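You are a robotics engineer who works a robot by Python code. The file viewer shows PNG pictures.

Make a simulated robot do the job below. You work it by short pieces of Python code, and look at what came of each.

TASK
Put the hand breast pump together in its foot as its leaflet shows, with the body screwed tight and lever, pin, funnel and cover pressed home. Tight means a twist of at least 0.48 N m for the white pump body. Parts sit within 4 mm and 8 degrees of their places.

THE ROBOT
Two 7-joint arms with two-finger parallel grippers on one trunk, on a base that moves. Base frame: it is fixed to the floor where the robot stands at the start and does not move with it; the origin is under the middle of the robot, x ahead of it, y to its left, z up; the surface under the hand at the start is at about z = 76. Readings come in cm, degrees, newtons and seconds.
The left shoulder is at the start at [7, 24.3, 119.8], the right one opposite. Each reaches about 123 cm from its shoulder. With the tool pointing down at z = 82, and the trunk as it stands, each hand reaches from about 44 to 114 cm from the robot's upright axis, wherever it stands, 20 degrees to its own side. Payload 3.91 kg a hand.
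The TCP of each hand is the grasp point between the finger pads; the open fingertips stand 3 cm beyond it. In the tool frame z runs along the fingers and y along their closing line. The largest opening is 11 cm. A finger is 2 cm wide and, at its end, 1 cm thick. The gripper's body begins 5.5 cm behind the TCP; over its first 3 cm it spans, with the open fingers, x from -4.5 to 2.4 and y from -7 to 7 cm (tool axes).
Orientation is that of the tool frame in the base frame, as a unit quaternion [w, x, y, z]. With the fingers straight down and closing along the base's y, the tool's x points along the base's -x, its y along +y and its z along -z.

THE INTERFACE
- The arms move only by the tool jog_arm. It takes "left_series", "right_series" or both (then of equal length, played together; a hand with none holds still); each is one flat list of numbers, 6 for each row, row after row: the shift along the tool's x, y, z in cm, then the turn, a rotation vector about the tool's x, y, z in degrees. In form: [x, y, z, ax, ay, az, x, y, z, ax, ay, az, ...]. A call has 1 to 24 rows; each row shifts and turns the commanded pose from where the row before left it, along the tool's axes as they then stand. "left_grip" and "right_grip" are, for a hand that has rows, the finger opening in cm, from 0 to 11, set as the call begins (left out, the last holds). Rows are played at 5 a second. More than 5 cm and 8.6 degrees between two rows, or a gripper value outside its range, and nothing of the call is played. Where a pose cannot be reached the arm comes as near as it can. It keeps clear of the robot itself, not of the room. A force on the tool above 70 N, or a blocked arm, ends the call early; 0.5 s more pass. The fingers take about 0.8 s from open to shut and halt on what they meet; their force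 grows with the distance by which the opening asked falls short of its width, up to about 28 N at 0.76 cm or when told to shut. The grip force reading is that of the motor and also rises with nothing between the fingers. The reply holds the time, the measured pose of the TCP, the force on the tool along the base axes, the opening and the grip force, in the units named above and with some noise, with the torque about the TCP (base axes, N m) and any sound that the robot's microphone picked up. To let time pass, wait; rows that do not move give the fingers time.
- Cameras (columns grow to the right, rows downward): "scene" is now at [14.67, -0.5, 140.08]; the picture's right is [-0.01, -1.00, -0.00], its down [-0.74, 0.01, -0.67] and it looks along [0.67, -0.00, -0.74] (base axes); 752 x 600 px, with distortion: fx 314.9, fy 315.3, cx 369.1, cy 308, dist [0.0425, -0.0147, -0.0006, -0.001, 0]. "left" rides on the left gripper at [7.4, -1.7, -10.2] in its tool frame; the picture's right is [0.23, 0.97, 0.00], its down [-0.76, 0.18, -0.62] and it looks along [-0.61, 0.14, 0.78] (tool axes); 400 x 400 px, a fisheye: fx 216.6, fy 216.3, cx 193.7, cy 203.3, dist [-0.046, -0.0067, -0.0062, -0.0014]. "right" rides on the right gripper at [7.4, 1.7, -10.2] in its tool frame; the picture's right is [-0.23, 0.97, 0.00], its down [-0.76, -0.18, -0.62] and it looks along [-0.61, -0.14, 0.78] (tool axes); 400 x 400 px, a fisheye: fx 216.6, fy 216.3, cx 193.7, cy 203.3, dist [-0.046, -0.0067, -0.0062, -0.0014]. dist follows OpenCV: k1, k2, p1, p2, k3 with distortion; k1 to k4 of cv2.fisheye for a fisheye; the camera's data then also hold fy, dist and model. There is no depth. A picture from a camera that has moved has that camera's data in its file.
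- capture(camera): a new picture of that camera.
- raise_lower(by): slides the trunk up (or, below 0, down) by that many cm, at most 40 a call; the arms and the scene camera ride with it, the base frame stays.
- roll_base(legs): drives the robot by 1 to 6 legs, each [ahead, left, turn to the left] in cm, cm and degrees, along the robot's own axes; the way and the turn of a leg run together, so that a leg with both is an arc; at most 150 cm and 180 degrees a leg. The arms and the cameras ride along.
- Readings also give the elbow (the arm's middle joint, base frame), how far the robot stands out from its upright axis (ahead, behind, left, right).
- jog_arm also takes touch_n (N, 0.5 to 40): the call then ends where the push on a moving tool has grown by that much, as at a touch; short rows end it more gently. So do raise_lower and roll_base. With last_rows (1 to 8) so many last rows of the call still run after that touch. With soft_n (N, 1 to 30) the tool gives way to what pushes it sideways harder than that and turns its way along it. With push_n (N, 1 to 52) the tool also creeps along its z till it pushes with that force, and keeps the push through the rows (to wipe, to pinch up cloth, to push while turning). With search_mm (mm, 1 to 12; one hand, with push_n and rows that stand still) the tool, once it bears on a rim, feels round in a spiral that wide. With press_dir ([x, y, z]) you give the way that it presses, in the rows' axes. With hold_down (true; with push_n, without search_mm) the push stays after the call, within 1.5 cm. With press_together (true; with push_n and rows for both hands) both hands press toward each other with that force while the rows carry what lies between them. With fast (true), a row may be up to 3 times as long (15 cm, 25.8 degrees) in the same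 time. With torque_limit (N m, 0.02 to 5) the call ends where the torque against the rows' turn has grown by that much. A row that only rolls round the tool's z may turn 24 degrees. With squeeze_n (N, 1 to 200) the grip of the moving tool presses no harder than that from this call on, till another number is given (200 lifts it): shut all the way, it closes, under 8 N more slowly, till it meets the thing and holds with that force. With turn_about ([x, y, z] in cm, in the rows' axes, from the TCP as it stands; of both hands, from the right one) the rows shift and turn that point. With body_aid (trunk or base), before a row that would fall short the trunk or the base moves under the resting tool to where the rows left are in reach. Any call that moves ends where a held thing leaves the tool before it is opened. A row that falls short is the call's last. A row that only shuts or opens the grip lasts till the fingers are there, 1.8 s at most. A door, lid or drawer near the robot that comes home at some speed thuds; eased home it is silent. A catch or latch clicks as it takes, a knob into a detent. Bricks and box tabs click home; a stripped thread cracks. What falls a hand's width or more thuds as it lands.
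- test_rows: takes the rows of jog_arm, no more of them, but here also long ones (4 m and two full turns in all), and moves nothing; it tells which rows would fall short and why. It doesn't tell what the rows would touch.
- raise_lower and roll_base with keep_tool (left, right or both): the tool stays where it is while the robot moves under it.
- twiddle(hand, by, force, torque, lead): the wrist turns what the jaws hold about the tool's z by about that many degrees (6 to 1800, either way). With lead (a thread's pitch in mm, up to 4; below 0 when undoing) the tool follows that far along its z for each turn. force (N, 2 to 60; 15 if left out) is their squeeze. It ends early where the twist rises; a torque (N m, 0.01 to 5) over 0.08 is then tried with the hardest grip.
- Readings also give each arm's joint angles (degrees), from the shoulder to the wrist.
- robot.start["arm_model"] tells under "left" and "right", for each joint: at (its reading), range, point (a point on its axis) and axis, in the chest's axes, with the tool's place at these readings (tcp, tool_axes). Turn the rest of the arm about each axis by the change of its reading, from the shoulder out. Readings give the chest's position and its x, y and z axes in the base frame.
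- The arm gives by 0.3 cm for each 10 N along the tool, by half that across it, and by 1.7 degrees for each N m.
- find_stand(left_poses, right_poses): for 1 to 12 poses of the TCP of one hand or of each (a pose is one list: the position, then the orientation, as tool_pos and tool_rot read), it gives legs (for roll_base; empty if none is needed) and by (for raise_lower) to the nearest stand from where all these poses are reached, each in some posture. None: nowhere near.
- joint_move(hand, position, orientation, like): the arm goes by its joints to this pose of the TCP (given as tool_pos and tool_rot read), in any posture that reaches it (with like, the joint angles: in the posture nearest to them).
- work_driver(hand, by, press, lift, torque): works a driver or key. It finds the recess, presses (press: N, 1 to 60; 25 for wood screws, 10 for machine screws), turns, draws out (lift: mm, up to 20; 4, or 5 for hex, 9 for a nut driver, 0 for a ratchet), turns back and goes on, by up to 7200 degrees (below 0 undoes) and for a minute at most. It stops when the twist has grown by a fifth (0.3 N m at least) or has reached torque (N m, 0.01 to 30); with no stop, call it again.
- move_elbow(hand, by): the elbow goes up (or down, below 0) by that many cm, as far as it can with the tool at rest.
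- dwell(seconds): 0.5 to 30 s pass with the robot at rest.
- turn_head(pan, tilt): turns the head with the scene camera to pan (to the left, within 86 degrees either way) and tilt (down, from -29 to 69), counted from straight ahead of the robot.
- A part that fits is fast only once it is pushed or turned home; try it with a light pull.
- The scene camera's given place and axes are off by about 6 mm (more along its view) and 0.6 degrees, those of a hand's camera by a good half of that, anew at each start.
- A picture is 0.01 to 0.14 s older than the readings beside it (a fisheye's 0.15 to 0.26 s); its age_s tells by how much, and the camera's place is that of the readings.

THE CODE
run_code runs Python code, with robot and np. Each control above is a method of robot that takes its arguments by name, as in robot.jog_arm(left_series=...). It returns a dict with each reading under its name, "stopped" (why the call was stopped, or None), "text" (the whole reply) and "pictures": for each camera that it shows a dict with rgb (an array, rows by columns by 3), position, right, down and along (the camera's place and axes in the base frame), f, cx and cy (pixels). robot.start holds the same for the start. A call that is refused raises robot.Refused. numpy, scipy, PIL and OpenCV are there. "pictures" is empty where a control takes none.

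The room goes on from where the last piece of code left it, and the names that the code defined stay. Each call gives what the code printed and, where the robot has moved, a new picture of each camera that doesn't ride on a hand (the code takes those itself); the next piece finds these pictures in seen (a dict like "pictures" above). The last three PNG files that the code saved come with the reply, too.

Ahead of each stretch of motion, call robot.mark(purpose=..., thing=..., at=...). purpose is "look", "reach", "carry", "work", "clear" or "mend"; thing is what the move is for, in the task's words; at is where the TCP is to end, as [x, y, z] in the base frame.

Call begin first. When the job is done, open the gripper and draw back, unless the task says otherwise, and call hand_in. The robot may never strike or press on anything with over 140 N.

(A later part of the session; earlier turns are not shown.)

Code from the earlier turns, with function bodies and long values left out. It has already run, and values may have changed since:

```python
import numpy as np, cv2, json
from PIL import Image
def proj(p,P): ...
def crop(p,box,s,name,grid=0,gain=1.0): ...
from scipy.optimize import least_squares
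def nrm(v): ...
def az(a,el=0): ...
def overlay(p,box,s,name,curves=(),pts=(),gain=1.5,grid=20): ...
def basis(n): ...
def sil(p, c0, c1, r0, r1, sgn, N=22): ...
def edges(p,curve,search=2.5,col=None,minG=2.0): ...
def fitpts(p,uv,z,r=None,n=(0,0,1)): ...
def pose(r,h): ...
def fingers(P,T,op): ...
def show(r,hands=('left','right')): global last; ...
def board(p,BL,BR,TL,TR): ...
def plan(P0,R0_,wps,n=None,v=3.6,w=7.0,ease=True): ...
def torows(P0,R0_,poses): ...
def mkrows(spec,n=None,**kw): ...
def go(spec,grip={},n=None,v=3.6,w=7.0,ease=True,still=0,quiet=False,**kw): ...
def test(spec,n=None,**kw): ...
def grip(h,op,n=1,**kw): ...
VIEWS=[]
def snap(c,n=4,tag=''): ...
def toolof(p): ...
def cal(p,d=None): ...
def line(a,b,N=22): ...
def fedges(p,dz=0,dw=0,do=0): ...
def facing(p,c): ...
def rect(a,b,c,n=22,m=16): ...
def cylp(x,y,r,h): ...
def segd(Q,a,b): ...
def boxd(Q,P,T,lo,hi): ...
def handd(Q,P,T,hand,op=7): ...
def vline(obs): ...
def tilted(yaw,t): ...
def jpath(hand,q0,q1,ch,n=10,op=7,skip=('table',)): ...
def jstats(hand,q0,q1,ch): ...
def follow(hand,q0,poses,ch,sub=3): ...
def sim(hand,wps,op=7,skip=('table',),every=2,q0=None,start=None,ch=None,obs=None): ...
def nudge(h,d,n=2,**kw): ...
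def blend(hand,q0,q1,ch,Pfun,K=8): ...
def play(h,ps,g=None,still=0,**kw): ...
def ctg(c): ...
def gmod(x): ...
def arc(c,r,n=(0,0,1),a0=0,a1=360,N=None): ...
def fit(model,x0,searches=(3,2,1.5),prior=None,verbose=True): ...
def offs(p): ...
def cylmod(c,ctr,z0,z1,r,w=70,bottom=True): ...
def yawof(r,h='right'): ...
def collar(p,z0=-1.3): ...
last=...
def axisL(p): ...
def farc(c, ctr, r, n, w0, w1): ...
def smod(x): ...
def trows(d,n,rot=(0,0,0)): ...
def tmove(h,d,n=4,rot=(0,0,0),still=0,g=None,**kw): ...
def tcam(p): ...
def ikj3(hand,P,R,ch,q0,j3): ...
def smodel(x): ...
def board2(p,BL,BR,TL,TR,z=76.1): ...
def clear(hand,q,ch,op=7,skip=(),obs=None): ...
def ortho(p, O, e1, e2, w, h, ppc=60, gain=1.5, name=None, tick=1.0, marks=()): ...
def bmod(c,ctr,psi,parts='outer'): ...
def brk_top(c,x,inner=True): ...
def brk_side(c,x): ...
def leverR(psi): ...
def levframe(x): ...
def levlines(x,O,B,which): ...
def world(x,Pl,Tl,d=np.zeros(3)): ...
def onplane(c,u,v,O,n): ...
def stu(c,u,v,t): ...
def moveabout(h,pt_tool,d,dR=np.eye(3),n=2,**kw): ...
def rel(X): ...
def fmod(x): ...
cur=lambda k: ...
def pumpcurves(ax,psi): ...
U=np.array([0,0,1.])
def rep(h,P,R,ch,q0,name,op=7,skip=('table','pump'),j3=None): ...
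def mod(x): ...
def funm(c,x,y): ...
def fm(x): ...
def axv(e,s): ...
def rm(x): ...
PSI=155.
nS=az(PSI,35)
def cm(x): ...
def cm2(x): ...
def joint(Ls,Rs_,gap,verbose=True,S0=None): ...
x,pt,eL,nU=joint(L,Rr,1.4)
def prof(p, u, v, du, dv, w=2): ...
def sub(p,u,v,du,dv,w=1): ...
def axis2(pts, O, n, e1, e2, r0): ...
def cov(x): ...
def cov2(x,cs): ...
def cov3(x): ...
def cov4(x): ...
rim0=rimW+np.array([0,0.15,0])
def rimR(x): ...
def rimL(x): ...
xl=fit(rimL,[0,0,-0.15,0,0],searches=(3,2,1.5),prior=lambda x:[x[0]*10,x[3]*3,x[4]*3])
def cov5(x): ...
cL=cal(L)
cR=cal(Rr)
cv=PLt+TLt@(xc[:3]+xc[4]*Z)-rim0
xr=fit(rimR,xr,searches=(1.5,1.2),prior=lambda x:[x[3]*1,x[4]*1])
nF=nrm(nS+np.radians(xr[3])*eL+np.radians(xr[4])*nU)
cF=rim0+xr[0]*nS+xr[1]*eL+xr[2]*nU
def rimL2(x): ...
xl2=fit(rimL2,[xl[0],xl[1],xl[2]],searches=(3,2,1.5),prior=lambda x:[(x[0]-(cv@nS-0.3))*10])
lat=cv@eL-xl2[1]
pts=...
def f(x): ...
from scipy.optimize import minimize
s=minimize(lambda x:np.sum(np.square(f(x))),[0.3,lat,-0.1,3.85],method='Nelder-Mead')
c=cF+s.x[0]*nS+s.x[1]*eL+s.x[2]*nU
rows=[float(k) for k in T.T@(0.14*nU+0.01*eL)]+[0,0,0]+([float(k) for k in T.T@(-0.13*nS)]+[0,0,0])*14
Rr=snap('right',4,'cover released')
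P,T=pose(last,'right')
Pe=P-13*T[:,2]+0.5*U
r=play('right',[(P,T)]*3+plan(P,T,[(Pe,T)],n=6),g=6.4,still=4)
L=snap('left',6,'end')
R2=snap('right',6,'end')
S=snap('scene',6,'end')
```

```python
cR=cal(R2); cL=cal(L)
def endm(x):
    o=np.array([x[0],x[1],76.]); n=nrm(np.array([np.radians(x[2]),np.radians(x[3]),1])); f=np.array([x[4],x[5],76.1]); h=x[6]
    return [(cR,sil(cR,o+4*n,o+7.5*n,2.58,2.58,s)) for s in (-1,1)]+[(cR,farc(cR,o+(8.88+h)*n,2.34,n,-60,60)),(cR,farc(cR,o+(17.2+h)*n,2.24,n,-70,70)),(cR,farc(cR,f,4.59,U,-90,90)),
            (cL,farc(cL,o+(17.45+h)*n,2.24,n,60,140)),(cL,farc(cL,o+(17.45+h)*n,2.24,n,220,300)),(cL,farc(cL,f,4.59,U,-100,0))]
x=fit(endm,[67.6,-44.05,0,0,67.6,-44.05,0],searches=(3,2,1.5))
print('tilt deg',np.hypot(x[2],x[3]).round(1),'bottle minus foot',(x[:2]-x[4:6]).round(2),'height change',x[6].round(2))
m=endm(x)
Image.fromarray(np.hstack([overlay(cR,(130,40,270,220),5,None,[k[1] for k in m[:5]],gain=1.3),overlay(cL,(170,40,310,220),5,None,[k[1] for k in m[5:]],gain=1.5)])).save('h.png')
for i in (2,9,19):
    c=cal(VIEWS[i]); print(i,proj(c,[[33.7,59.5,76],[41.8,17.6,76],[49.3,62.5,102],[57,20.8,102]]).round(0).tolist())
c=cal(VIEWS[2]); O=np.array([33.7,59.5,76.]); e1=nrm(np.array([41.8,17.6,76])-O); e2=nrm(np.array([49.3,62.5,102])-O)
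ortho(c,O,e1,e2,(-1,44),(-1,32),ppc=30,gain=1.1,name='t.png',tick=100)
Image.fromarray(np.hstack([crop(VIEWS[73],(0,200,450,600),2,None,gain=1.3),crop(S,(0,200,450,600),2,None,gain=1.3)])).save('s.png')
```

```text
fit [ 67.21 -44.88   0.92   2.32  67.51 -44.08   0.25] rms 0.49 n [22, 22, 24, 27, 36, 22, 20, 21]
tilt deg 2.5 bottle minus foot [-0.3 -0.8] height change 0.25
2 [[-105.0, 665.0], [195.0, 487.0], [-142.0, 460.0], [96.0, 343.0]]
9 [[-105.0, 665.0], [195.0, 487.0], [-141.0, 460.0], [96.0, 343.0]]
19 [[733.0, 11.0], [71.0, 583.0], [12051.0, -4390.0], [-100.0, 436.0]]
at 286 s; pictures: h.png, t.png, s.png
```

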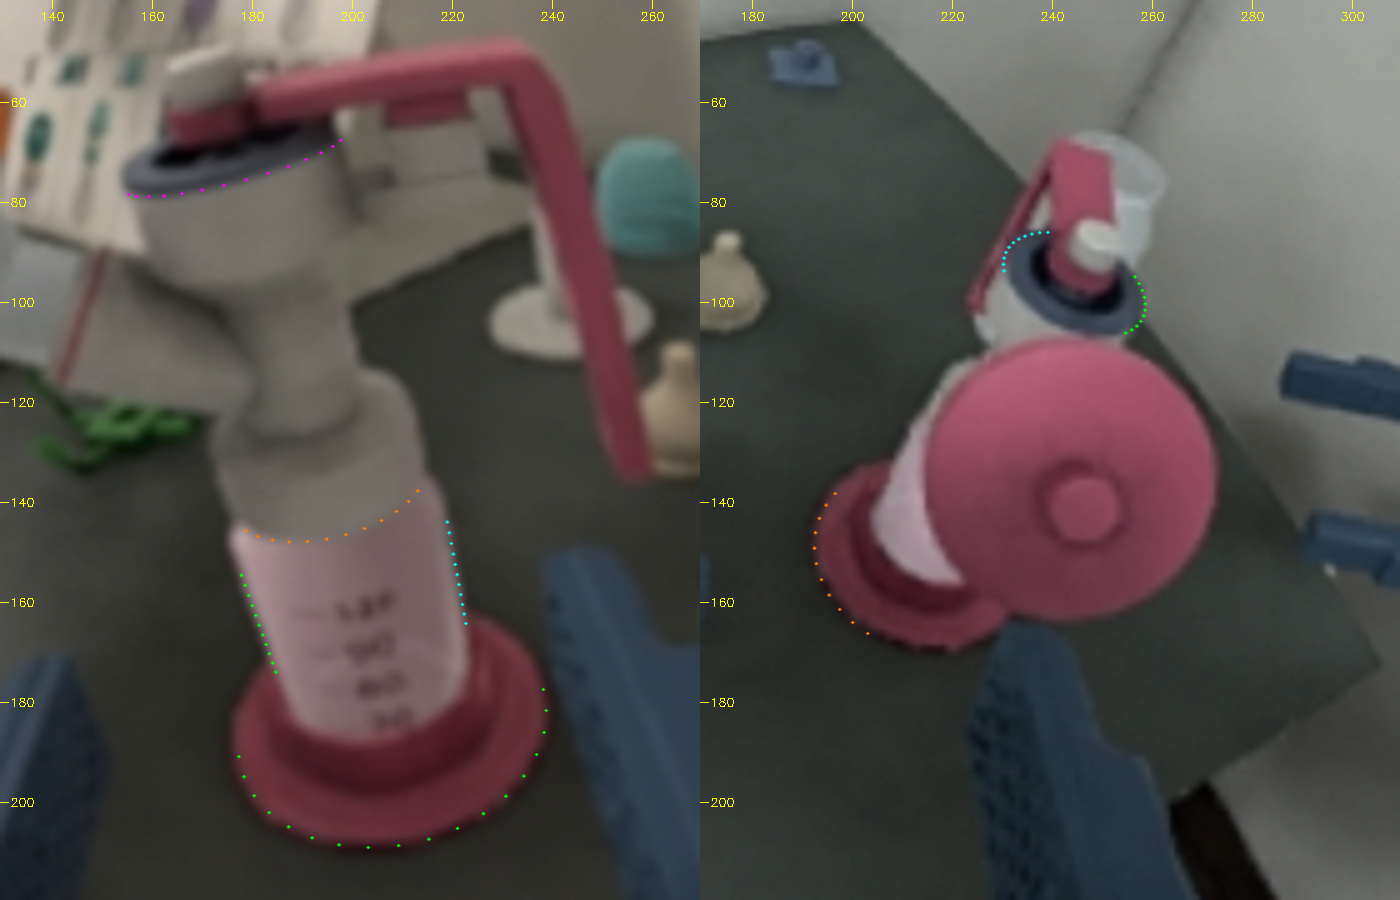

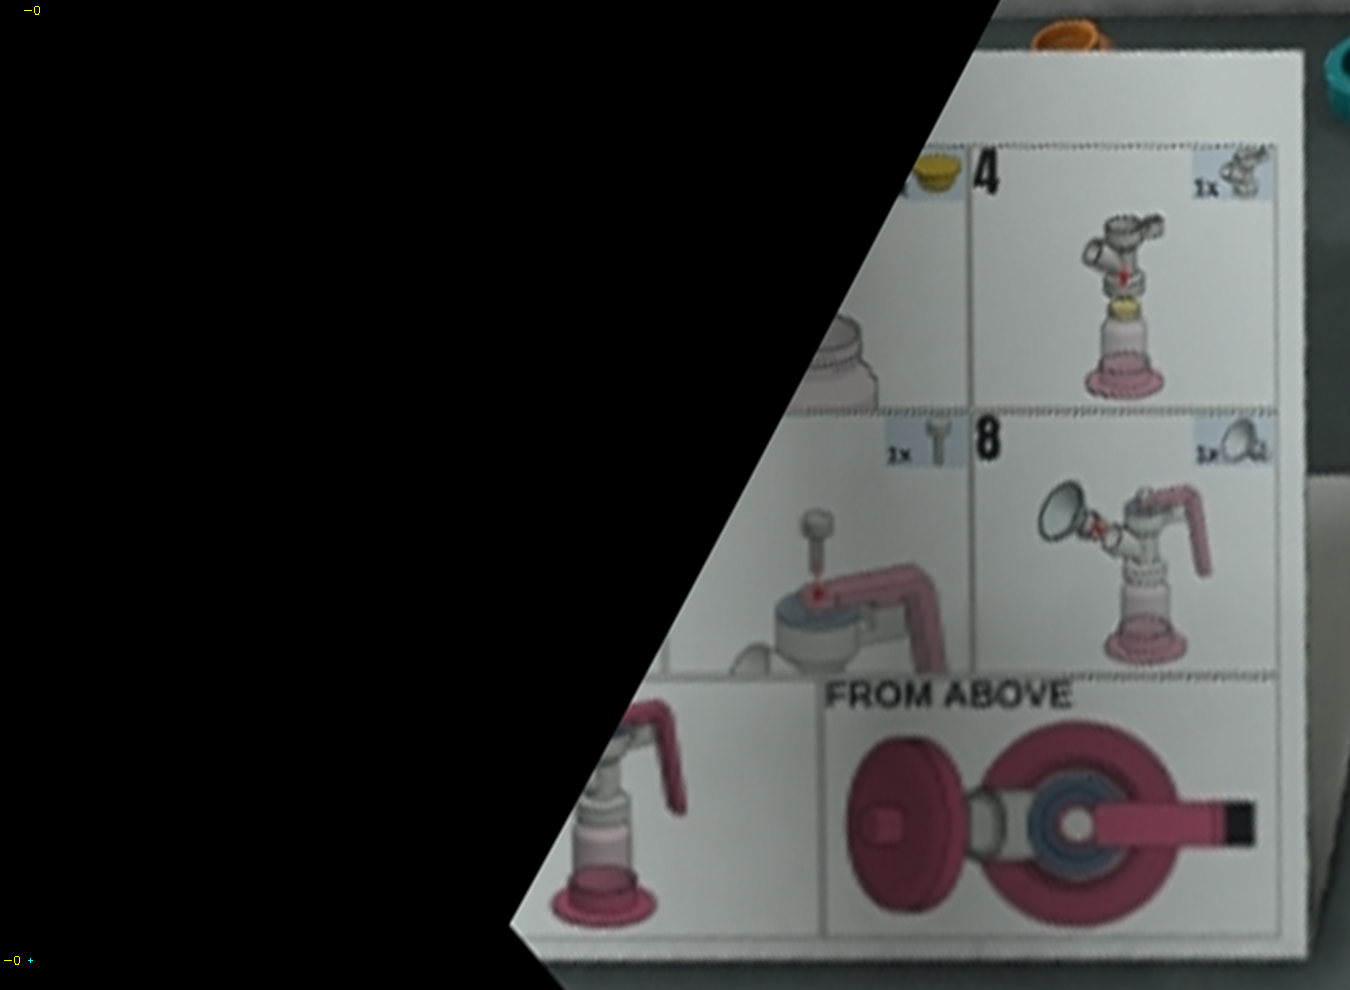

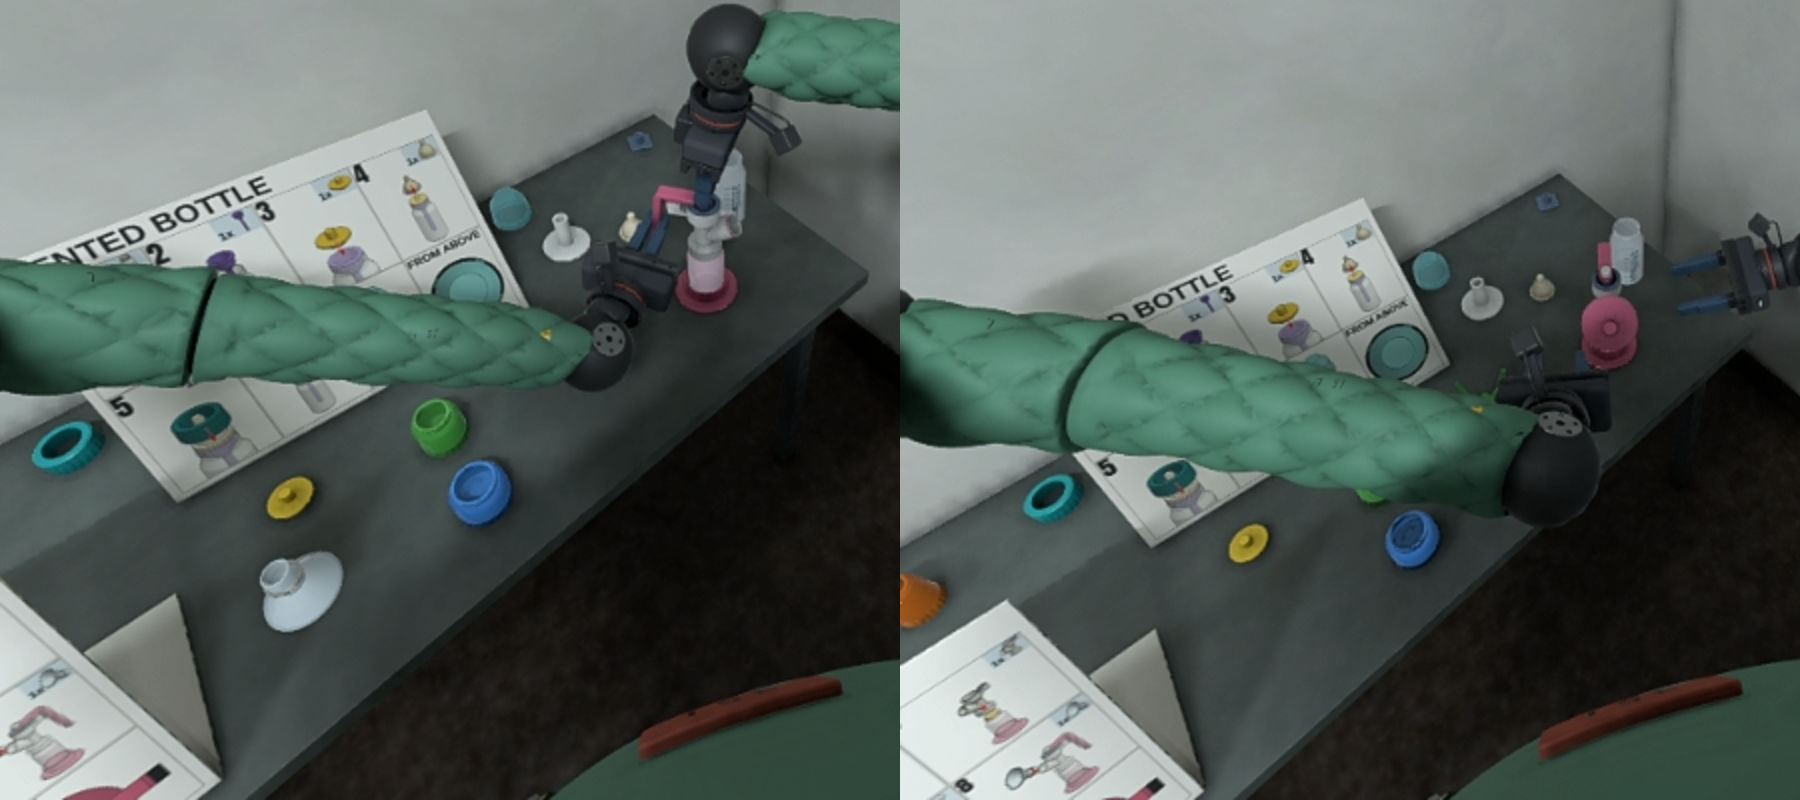

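```python
SGL=[s for s in (-1,1) if proj(cL,sil(cL,[67.6,-44.05,80],[67.6,-44.05,83],2.58,2.58,s))[0][0]<215][0]
def mk(cR,cL=None):
    def endm(x):
        o=np.array([x[0],x[1],76.]); n=nrm(np.array([np.radians(x[2]),np.radians(x[3]),1])); f=np.array([x[4],x[5],76.1]); h=x[6]; rb=x[7]
        m=[(cR,sil(cR,o+4*n,o+7.5*n,rb,rb,s)) for s in (-1,1)]+[(cR,farc(cR,o+(8.88+h)*n,2.34,n,-60,60)),(cR,farc(cR,o+(17.2+h)*n,2.24,n,-70,70)),(cR,farc(cR,f,4.59,U,-90,90))]
        if cL is not None: m+=[(cL,farc(cL,o+(17.45+h)*n,2.24,n,60,140)),(cL,farc(cL,o+(17.45+h)*n,2.24,n,220,300)),(cL,farc(cL,f,4.59,U,-100,0)),(cL,sil(cL,o+4*n,o+7*n,rb,rb,SGL))]
        return m
    return endm
x=fit(mk(cR,cL),[67.55,-44.1,0,0,67.5,-44.08,0,2.62],searches=(2.5,2,1.5))
print('now: tilt deg',np.hypot(x[2],x[3]).round(1),'bottle minus foot',(x[:2]-x[4:6]).round(2),'height',x[6].round(2))
i0=[i for i,v in enumerate(VIEWS) if v['tag']=='before collar'][0]; i1=[i for i,v in enumerate(VIEWS) if v['tag']=='funnel 6cm'][0]
x0_=fit(lambda x:mk(cal(VIEWS[i0]))(x)+[(cal(VIEWS[i1]),farc(cal(VIEWS[i1]),np.array([x[4],x[5],76.1]),4.59,U,-80,80)),(cal(VIEWS[i1]),farc(cal(VIEWS[i1]),np.array([x[0],x[1],76.])+(17.45+x[6])*nrm(np.array([np.radians(x[2]),np.radians(x[3]),1])),2.24,U,-60,60))],[67.6,-44.05,0,0,67.6,-44.05,0,2.62],searches=(2.5,2,1.5),prior=lambda x:[(x[0]-x[4])*10,(x[1]-x[5])*10])
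print('before funnel: tilt deg',np.hypot(x0_[2],x0_[3]).round(1),'height',x0_[6].round(2))
ims=[ortho(c,[67.55,-44.08,76],az(PSI+180),U,(-13,9),(-2,22),ppc=38,gain=1.4,tick=2) for c in (cal(VIEWS[i0]),cR)]
Image.fromarray(np.hstack(ims)).save('h.png')
```

```text
fit [ 67.34 -44.12   1.15  -0.79  67.51 -44.08   0.13   2.65] rms 0.5 n [22, 22, 24, 11, 36, 21, 21, 21, 22]
now: tilt deg 1.4 bottle minus foot [-0.17 -0.04] height 0.13
fit [ 67.6  -44.02  -0.12  -0.2   67.65 -44.03  -0.05   2.64] rms 0.3 n [22, 22, 24, 7, 36, 26, 24]
before funnel: tilt deg 0.2 height -0.05
at 286 s; pictures: h.png
```

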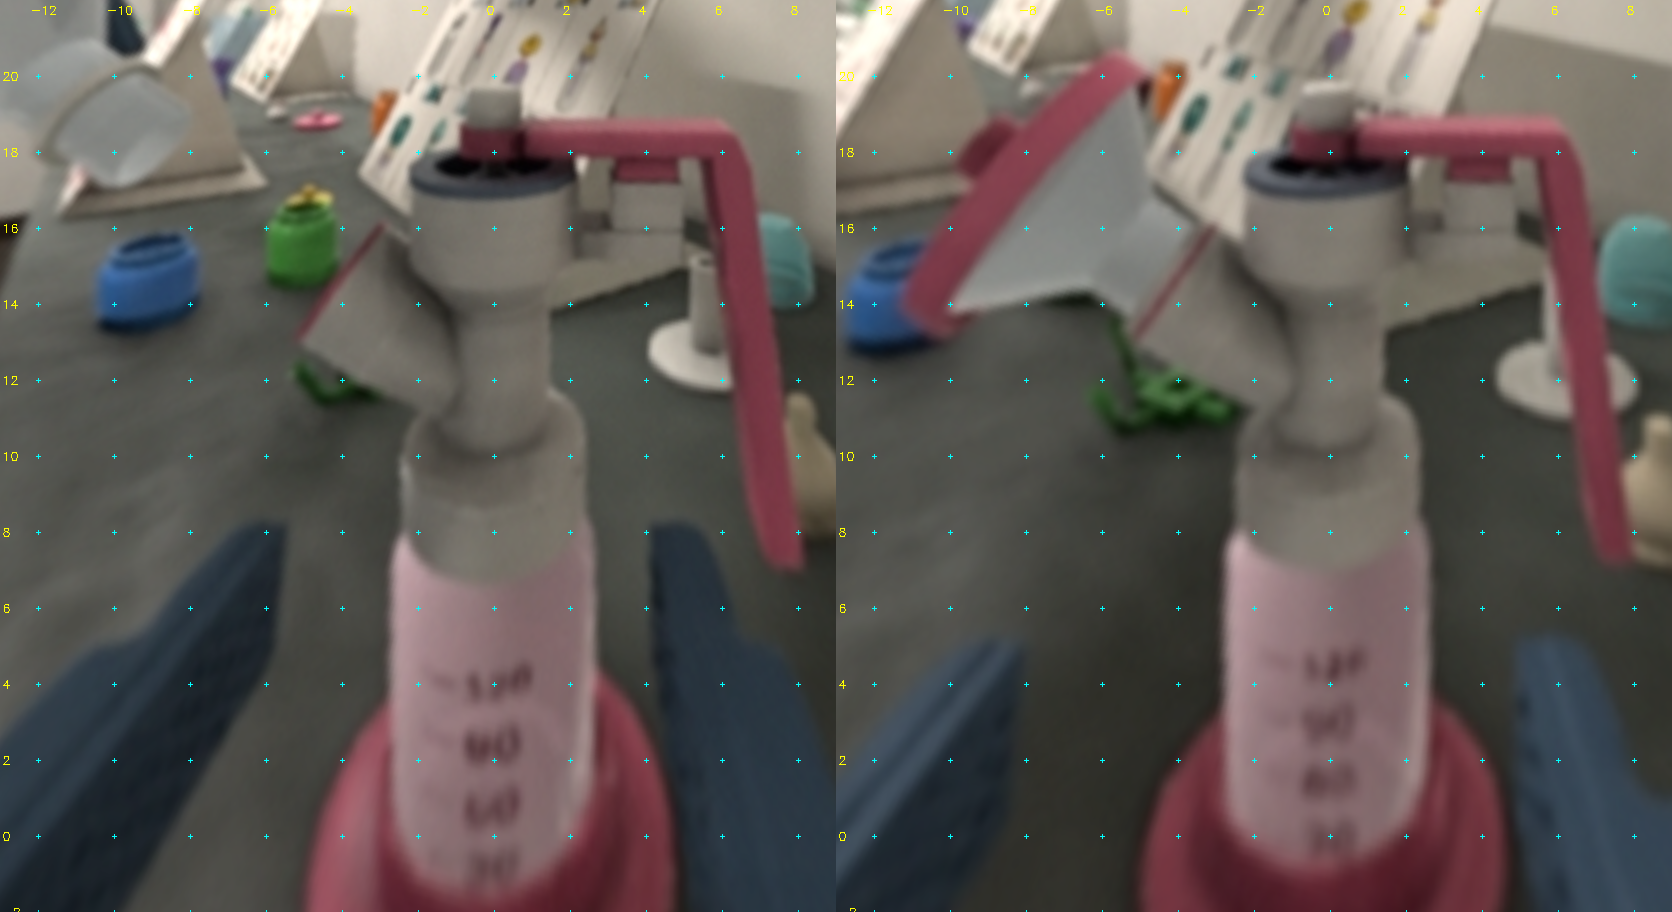

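Request:
hand_in()

```text
Handed in.
```

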